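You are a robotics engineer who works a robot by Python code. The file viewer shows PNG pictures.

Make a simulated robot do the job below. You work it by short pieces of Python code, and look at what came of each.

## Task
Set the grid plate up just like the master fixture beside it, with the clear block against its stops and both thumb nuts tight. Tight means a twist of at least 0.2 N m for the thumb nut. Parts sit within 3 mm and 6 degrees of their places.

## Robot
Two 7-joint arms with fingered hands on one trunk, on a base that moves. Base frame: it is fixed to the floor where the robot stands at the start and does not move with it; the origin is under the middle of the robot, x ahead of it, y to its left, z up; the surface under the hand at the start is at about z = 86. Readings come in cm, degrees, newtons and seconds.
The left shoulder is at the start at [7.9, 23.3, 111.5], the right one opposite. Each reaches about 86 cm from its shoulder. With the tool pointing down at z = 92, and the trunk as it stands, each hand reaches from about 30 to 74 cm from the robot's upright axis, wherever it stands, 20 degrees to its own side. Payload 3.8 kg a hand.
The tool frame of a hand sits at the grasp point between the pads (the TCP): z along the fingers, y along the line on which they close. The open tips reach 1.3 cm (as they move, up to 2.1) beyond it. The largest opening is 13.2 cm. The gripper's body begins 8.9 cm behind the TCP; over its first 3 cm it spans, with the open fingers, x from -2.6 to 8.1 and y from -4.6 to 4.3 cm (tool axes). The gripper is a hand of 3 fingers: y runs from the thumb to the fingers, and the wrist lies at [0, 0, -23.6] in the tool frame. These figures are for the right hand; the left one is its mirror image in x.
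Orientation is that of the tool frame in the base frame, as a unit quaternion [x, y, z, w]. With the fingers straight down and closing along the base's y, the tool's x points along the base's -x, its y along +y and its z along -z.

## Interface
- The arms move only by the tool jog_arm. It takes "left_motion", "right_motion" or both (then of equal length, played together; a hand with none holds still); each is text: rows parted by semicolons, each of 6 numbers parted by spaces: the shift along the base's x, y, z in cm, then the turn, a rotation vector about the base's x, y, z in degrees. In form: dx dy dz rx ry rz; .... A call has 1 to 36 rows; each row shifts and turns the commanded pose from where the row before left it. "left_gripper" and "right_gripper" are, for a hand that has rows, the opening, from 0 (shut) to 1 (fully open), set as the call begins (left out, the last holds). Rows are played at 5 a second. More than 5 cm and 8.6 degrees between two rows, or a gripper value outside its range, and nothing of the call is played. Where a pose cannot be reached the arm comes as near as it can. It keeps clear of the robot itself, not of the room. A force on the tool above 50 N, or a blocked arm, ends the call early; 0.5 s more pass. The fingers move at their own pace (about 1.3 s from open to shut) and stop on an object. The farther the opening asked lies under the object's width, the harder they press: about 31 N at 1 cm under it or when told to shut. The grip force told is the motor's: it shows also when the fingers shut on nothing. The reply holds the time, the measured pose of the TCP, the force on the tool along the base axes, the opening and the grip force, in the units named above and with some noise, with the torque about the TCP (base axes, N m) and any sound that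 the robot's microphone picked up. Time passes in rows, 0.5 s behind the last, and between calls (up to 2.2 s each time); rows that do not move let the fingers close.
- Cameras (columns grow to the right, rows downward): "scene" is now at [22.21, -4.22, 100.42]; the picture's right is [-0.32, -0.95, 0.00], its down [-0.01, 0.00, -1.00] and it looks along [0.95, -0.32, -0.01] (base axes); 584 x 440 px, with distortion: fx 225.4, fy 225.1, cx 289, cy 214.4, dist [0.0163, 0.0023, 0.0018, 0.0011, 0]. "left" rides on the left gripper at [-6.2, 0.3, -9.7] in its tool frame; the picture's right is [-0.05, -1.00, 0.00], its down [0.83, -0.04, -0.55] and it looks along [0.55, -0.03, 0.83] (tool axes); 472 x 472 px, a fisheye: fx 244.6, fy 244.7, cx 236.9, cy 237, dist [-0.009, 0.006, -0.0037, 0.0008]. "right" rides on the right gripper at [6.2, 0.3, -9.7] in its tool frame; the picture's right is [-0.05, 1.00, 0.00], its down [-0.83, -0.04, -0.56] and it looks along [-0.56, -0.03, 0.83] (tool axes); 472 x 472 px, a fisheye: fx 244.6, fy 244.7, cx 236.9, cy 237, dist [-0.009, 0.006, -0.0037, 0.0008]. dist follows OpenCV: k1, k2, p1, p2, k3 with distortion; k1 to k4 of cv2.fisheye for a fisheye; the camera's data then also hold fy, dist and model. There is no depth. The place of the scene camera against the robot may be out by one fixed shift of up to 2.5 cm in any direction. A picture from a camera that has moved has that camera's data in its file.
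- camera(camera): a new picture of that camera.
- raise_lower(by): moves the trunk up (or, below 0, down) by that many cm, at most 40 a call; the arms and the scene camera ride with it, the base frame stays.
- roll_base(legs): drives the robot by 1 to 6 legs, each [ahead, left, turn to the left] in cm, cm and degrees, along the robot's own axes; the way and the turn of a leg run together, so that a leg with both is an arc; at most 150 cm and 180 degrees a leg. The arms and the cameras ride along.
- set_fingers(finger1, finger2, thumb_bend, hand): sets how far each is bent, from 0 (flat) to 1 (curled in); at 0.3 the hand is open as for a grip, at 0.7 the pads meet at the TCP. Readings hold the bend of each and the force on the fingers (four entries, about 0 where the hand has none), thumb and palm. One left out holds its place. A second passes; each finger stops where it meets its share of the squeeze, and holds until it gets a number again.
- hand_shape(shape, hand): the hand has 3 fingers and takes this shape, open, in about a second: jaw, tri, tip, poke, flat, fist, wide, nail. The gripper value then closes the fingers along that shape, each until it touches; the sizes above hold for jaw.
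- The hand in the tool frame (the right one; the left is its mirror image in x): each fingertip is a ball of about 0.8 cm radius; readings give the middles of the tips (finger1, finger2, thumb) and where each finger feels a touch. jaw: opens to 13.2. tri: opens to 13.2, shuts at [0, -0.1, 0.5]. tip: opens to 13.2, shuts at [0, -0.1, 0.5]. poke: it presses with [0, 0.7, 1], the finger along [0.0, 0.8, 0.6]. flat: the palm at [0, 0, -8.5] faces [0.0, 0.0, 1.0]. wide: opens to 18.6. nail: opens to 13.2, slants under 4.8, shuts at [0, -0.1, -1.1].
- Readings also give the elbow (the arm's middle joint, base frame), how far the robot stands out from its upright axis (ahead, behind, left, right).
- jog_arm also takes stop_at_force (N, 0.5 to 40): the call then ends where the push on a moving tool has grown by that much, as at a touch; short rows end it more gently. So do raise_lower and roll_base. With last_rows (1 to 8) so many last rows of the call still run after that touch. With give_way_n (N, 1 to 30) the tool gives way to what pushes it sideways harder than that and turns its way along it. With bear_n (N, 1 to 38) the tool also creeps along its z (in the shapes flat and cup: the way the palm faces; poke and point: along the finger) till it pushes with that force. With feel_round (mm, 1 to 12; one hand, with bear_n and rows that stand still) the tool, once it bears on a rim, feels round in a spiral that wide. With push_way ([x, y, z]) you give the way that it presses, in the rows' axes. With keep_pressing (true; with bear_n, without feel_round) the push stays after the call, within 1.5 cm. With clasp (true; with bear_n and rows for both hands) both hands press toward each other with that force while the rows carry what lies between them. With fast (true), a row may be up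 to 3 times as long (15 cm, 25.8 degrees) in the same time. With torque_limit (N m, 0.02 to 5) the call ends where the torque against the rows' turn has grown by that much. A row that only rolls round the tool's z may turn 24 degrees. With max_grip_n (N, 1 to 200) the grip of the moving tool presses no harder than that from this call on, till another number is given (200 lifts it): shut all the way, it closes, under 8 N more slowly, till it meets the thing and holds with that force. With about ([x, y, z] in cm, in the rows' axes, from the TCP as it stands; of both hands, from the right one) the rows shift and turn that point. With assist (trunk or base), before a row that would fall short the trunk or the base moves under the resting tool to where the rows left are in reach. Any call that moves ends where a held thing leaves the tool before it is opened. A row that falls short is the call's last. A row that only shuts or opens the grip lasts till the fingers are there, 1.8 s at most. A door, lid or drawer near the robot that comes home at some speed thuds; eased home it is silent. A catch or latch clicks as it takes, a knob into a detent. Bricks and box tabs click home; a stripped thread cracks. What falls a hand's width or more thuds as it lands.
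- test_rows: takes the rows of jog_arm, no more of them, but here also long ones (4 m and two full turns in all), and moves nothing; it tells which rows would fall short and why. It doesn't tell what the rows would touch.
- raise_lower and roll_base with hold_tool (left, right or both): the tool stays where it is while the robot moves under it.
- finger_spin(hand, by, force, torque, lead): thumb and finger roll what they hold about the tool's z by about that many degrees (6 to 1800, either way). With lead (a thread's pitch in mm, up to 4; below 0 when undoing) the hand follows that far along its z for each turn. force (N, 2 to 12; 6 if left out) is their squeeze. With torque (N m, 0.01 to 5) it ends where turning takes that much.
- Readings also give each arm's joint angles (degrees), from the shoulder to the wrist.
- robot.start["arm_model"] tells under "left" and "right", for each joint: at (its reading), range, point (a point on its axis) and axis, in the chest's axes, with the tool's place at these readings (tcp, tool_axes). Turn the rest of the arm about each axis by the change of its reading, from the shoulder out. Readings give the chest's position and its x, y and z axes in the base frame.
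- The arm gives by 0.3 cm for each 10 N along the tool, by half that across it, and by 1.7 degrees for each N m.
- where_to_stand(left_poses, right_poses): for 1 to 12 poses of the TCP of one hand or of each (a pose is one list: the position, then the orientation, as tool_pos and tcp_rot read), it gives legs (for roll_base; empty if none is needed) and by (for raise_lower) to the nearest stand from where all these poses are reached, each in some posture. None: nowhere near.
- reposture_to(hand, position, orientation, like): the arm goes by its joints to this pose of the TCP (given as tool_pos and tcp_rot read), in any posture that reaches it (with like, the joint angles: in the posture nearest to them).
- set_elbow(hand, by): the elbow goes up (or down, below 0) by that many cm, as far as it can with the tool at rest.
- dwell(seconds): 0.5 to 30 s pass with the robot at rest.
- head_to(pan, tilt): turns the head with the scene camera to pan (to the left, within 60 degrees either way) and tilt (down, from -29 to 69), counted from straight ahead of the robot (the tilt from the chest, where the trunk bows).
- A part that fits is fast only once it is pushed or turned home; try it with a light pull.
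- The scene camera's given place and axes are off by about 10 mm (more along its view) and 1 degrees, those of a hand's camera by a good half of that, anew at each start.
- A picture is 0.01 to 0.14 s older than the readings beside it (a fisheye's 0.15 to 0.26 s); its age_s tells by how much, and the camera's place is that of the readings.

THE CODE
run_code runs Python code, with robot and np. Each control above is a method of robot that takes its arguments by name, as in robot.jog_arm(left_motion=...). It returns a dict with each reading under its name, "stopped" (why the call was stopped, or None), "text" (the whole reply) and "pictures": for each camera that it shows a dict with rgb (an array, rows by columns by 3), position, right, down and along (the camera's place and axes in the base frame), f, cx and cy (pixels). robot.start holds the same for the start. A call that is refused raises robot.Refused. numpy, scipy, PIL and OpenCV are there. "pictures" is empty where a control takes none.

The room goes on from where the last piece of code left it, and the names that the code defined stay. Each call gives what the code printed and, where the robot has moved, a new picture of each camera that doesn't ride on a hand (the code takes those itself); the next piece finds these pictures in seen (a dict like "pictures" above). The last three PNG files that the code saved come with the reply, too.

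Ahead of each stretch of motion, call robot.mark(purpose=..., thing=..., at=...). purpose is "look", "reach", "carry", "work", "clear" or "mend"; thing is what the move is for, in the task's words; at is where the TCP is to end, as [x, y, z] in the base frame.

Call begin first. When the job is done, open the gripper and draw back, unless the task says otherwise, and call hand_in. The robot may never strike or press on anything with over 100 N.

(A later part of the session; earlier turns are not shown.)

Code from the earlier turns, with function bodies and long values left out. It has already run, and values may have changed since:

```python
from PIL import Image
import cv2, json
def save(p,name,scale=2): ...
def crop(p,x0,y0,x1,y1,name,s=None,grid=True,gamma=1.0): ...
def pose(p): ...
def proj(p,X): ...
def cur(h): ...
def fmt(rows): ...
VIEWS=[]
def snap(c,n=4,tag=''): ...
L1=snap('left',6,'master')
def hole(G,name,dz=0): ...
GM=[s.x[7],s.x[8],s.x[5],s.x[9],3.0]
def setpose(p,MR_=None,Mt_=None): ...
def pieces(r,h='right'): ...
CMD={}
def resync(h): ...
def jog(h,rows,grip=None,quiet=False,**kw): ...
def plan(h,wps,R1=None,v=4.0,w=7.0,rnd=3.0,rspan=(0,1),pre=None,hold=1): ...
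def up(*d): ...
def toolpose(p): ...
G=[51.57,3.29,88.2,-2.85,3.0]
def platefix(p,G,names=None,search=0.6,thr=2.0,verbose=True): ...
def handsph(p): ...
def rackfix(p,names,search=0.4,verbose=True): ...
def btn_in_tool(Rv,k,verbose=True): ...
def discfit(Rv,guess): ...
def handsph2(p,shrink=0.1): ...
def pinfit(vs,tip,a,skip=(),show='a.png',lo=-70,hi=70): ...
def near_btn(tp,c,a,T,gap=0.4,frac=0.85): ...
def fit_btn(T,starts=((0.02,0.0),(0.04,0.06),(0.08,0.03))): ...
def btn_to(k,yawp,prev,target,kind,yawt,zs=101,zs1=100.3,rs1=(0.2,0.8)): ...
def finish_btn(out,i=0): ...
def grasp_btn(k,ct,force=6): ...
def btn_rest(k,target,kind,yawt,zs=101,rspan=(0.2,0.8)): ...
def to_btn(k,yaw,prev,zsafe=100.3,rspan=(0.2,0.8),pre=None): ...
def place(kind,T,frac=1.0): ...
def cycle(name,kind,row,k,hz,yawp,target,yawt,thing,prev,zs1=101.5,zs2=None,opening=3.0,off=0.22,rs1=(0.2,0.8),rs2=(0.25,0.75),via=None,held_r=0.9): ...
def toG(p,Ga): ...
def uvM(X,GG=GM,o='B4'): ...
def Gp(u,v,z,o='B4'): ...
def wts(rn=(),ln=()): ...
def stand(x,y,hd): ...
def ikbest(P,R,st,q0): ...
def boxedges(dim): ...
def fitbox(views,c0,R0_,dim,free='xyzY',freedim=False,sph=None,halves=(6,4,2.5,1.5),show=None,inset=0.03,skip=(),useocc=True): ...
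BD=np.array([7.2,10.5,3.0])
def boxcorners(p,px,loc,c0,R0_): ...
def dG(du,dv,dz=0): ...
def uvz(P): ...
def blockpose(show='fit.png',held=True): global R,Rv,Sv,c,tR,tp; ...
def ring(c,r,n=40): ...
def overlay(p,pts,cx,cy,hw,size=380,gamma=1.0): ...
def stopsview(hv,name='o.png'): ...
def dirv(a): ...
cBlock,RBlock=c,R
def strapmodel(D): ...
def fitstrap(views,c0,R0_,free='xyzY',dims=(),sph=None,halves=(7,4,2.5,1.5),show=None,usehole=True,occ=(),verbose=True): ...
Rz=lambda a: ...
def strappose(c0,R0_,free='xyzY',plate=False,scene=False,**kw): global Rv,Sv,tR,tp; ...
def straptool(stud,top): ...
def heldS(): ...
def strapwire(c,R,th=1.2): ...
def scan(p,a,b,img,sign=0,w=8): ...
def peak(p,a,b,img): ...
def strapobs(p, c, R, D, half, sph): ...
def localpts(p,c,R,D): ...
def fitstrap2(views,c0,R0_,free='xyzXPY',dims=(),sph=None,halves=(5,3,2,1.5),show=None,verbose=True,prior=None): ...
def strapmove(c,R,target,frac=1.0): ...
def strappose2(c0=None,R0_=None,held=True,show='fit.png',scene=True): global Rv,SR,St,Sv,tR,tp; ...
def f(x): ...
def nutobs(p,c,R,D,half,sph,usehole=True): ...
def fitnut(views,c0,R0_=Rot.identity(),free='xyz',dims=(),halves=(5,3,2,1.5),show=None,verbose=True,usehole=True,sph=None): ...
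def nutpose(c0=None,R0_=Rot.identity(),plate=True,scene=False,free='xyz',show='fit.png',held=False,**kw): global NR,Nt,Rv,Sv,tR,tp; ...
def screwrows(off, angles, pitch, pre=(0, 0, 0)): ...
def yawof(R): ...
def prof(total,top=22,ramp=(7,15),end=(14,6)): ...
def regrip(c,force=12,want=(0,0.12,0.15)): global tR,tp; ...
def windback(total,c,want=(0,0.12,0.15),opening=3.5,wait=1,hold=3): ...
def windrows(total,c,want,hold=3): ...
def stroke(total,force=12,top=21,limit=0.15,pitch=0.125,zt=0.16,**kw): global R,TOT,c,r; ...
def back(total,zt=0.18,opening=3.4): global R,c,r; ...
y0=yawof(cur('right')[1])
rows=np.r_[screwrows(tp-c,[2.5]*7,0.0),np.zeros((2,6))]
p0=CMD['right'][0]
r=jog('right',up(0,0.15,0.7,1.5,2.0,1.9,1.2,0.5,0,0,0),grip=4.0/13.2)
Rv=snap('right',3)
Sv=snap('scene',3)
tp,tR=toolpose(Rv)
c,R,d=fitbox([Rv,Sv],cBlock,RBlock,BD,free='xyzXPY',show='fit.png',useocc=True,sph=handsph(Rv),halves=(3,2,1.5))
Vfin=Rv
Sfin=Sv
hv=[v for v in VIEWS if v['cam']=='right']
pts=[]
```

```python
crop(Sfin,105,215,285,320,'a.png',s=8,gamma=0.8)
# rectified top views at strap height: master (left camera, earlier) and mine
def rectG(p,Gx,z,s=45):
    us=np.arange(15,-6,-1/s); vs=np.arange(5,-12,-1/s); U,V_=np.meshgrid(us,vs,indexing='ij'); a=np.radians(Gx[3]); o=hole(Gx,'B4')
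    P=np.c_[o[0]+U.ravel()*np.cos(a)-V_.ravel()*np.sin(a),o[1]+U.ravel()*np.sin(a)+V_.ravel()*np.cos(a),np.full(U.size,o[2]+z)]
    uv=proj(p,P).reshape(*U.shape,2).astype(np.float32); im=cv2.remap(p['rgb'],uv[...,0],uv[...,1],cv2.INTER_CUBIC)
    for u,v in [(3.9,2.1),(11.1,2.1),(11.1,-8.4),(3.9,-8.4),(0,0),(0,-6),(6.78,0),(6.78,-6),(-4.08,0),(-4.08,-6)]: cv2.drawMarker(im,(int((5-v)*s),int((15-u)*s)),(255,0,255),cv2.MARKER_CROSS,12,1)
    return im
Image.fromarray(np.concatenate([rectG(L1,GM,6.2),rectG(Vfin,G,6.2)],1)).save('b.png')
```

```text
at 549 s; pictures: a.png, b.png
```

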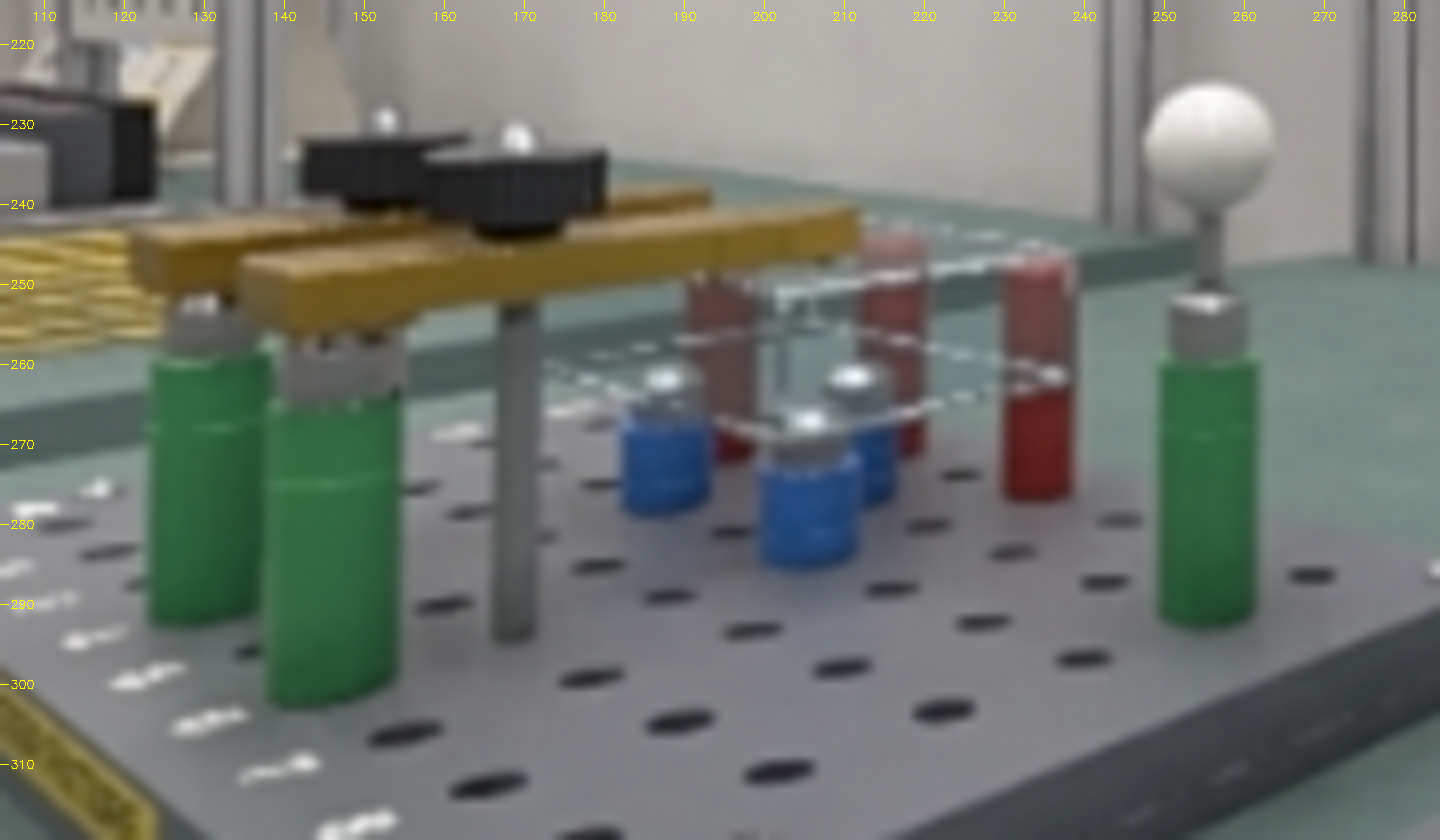

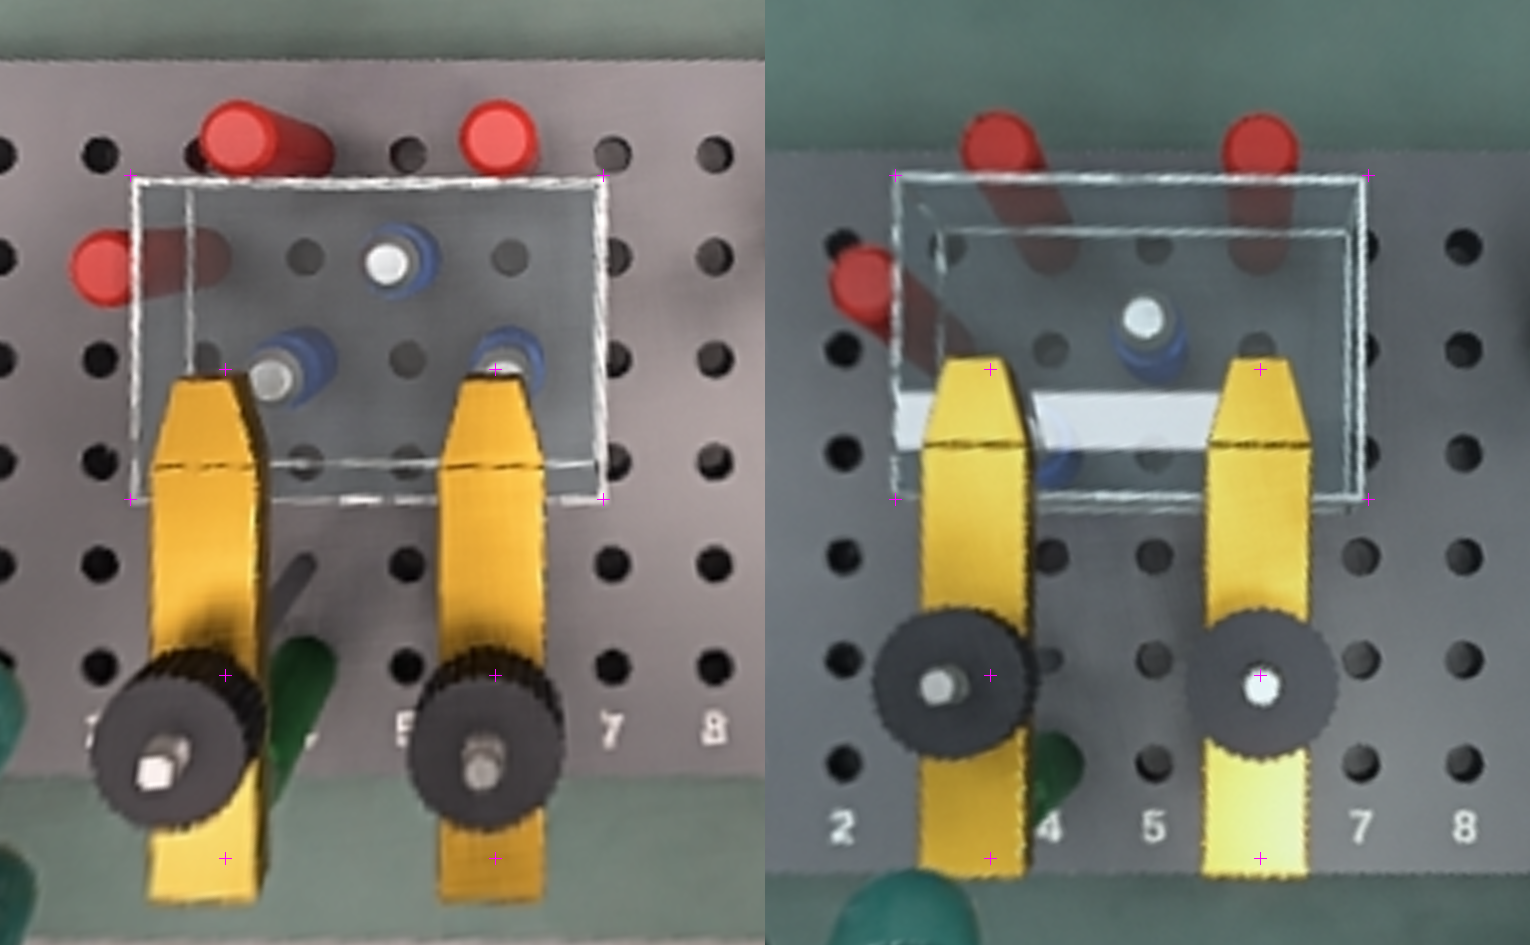

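```python
sv=[v for v in VIEWS if v['cam']=='scene' and abs(v['base'][2]-52.6)<1 and 'Rc' in v]
print(len(sv))
def unwrap(p,n='B6'):
    cam=pose(p)[1]; C=hole(G,n,9.0); az0=np.arctan2(*(np.array([34,2.4])-C[:2])[::-1])
    a=az0+np.radians(np.arange(-60,60,0.25)); z=np.linspace(0.25,-1.5,70)
    A,Z=np.meshgrid(a,z); P=np.c_[C[0]+1.485*np.cos(A.ravel()),C[1]+1.485*np.sin(A.ravel()),C[2]+Z.ravel()]
    uv=proj(p,P).reshape(*A.shape,2).astype(np.float32); return cv2.remap(p['fl'].astype(np.float32).mean(2),uv[...,0],uv[...,1],cv2.INTER_CUBIC)
ims=[unwrap(v) for v in (sv[1],sv[3],sv[len(sv)//2],sv[-3],sv[-1])]
Image.fromarray(np.clip(np.concatenate(ims,0)*3.0,0,255).astype(np.uint8)).resize((1440,1050),Image.BICUBIC).save('a.png')
hv=[v for v in VIEWS if v['cam']=='right']
for V in hv[-14:]:
    if V['base'][2]>50 and V['position'][0]<56 and V['position'][2]>105:
        try:
            cb,Rb,d=fitbox([V],c,R,BD,free='xyY',useocc=True,sph=handsph(V),halves=(2.5,1.5))
        except Exception as e: print(e)
```

```text
14
box [54.565  3.004 92.903] rpy [-0.043 -0.11  -4.012] dim [ 7.2 10.5  3. ] n [48] e 0.17
box [54.611  2.996 92.903] rpy [-0.043 -0.11  -3.52 ] dim [ 7.2 10.5  3. ] n [51] e 0.22
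box [54.618  3.001 92.903] rpy [-0.043 -0.11  -3.398] dim [ 7.2 10.5  3. ] n [53] e 0.20
box [54.64   3.077 92.903] rpy [-0.043 -0.11  -3.477] dim [ 7.2 10.5  3. ] n [90] e 0.20
box [54.667  3.03  92.903] rpy [-0.043 -0.11  -3.24 ] dim [ 7.2 10.5  3. ] n [52] e 0.29
box [54.647  3.07  92.903] rpy [-0.043 -0.11  -3.498] dim [ 7.2 10.5  3. ] n [89] e 0.22
box [54.671  3.032 92.903] rpy [-0.043 -0.11  -3.315] dim [ 7.2 10.5  3. ] n [51] e 0.28
box [54.65   3.067 92.903] rpy [-0.043 -0.11  -3.464] dim [ 7.2 10.5  3. ] n [89] e 0.19
box [54.659  3.032 92.903] rpy [-0.043 -0.11  -3.331] dim [ 7.2 10.5  3. ] n [50] e 0.31
box [54.648  3.061 92.903] rpy [-0.043 -0.11  -3.6  ] dim [ 7.2 10.5  3. ] n [86] e 0.20
box [54.662  3.035 92.903] rpy [-0.043 -0.11  -3.144] dim [ 7.2 10.5  3. ] n [48] e 0.28
box [54.596  3.062 92.903] rpy [-0.043 -0.11  -3.273] dim [ 7.2 10.5  3. ] n [91] e 0.24
box [54.583  3.092 92.903] rpy [-0.043 -0.11  -3.531] dim [ 7.2 10.5  3. ] n [107] e 0.27
at 549 s; pictures: a.png
```

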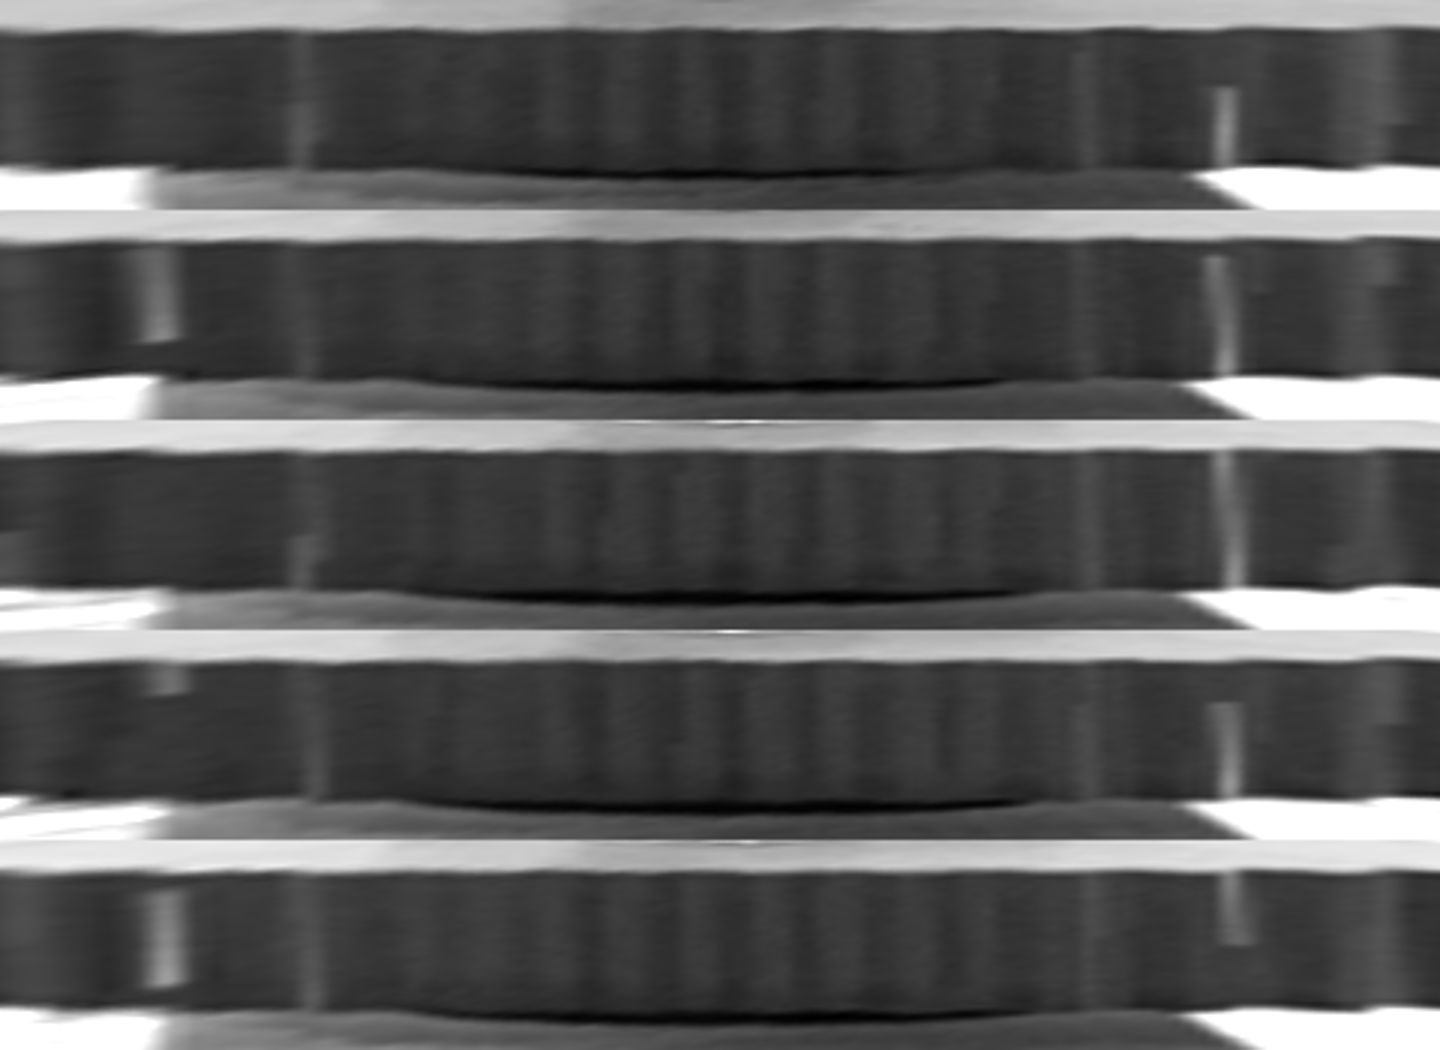

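```python
resync('right'); p0,R0c=CMD['right']; end=p0+[4,-3,9]
robot.mark(purpose='clear',thing='grid plate',at=[float(x) for x in np.round(end,1)])
rows=plan('right',[end],R0c,v=2.2,w=4,hold=4)
t=robot.test_rows(right_motion=fmt(rows))['text']; print(t)
if 'every row' in t:
    r=jog('right',rows,grip=1.0); pieces(r)
Rv=snap('right',3); Sv=snap('scene',3); setpose(Rv); platefix(Rv,G); save(Rv,'r.png',2.5); save(Sv,'s.png',2.2)
cb,Rb,d=fitbox([Rv],c,R,BD,free='xyY',useocc=True,sph=handsph(Rv),halves=(2,1.5)); print(uvz(cb))
```

```text
every row is in reach
right fingertips at the last pose, as now bent (base frame): [[49.0, 1.4, 113.8], [48.5, 3.8, 113.8], [54.3, 3.9, 113.9]]
t 551.4 stopped: None | pos [ 51.48   3.29 114.31] z [ 0. -0. -1.] y [-0.973 -0.229  0.   ] | F [0.7, -0.1, 0.3] T [0.04, -0.02, 0.01] | w 13.21 g 0.1 | J [146.8, 76.9, -76.7, 115.4, -48.2, 103.0, 115.4]
   >> right joints allow a turn about the tool's z of: [60.0, -290.0]
tips [[1.18, 7.34, 0.47], [-1.1, 7.36, 0.56], [0.03, -7.53, 0.43]] ff [0.1, 0.0, 0.1, 0.0, 0.0, 0.0] touch None meanF [0.03, 0.32, 0.25]
right holes 35 rms 0.12
box [54.594  3.094 92.903] rpy [-0.043 -0.11  -2.978] dim [ 7.2 10.5  3. ] n [102] e 0.31
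[ 7.53  -3.046  4.703]
at 551 s; pictures: scene, r.png, s.png
```

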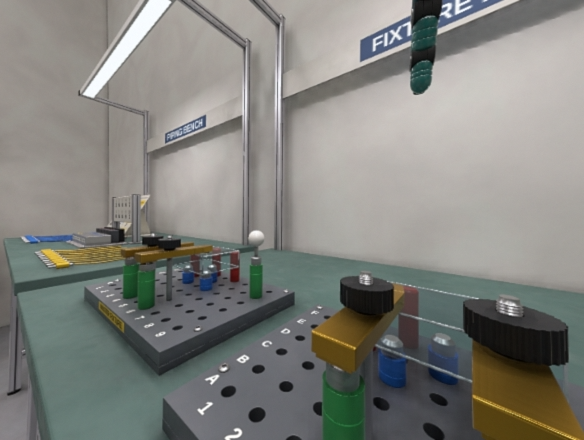

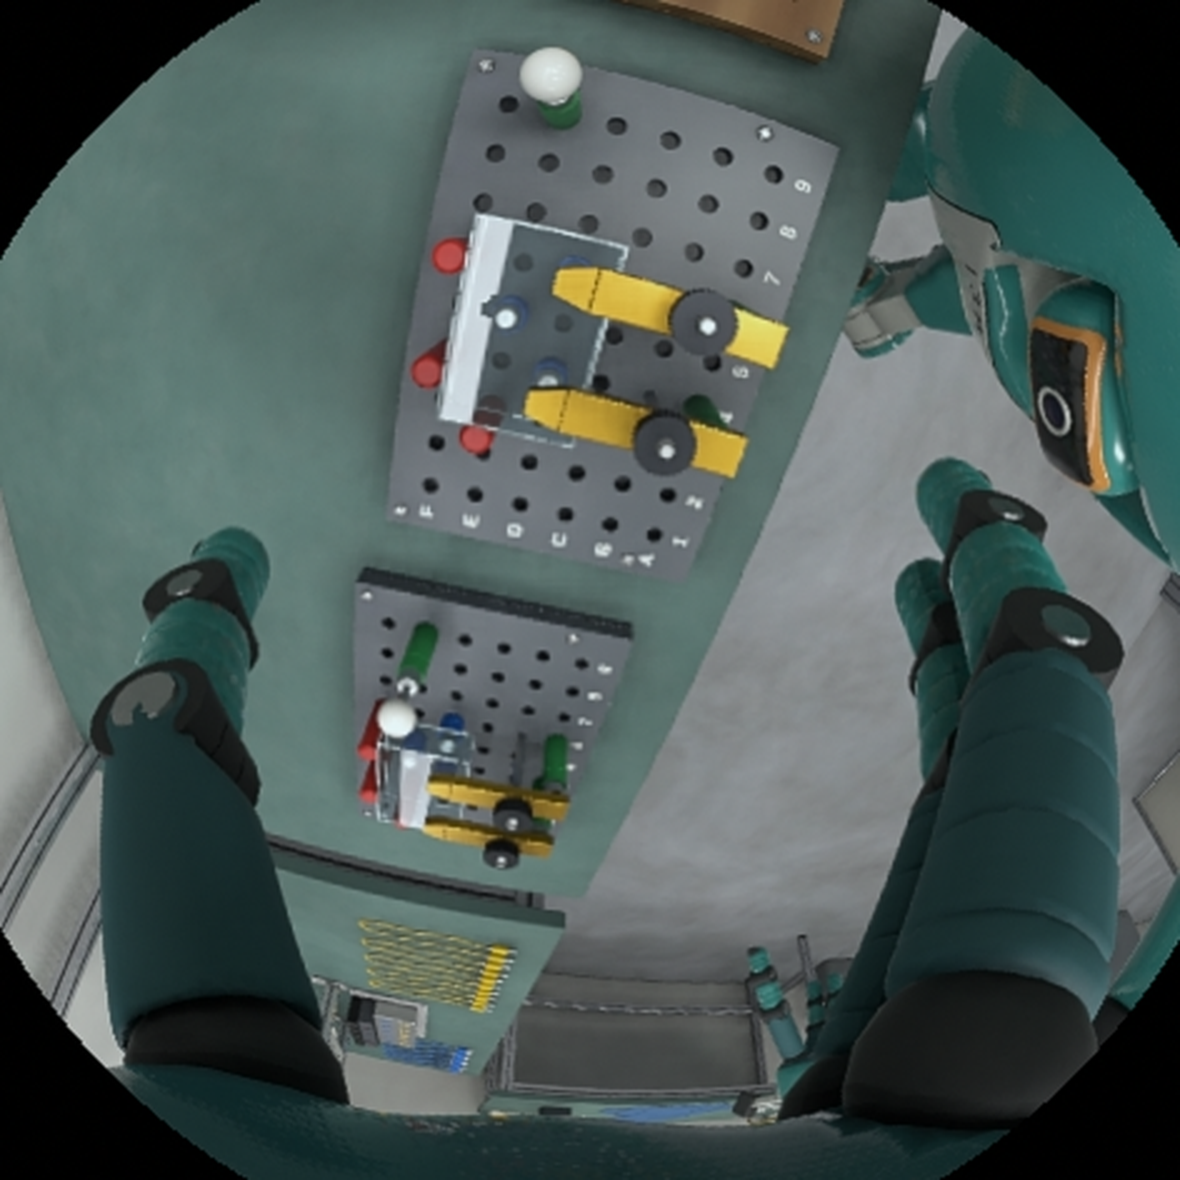

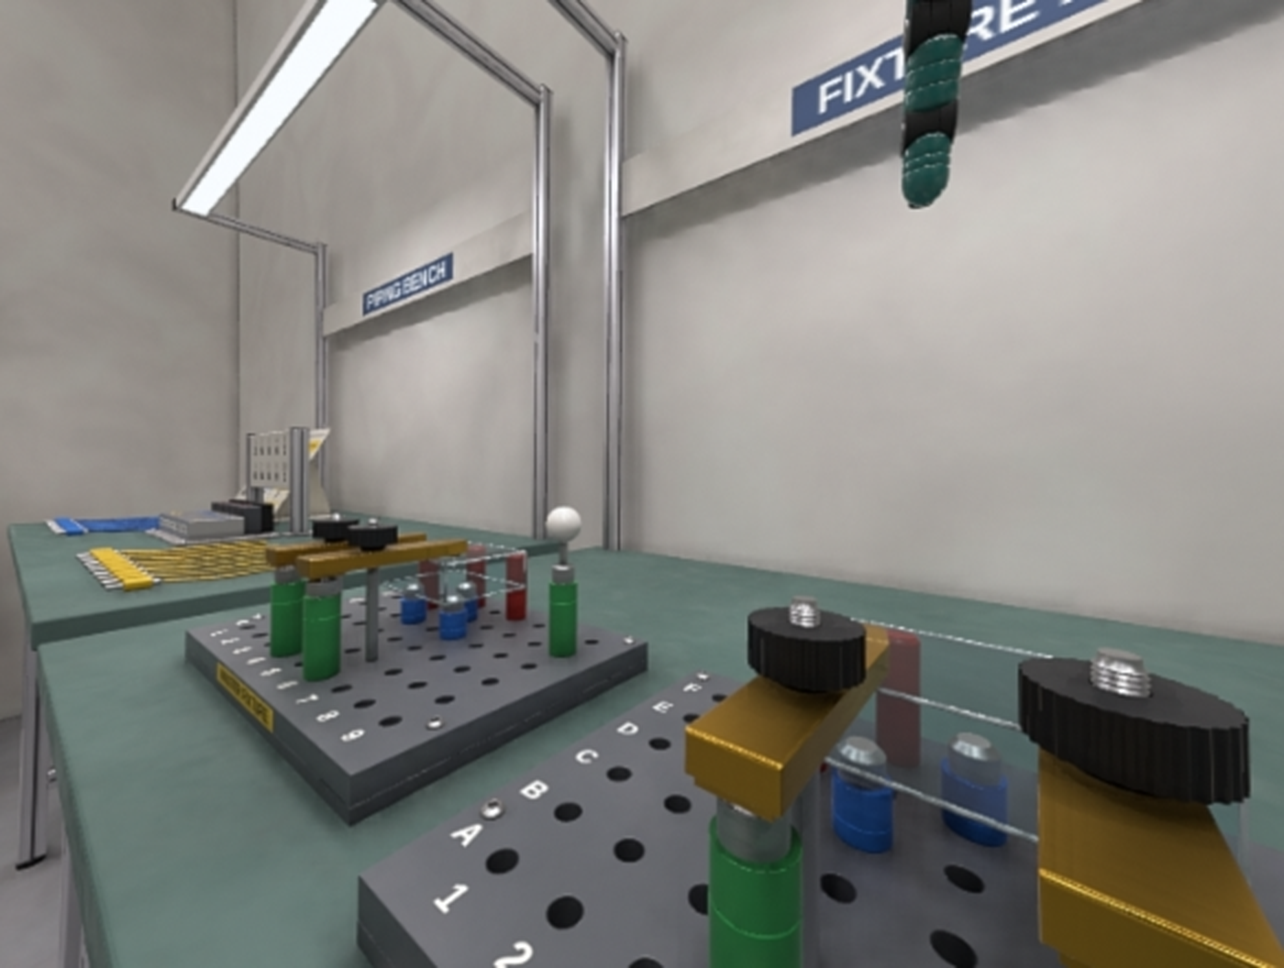

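Request:
hand_in()

```text
Handed in.
```

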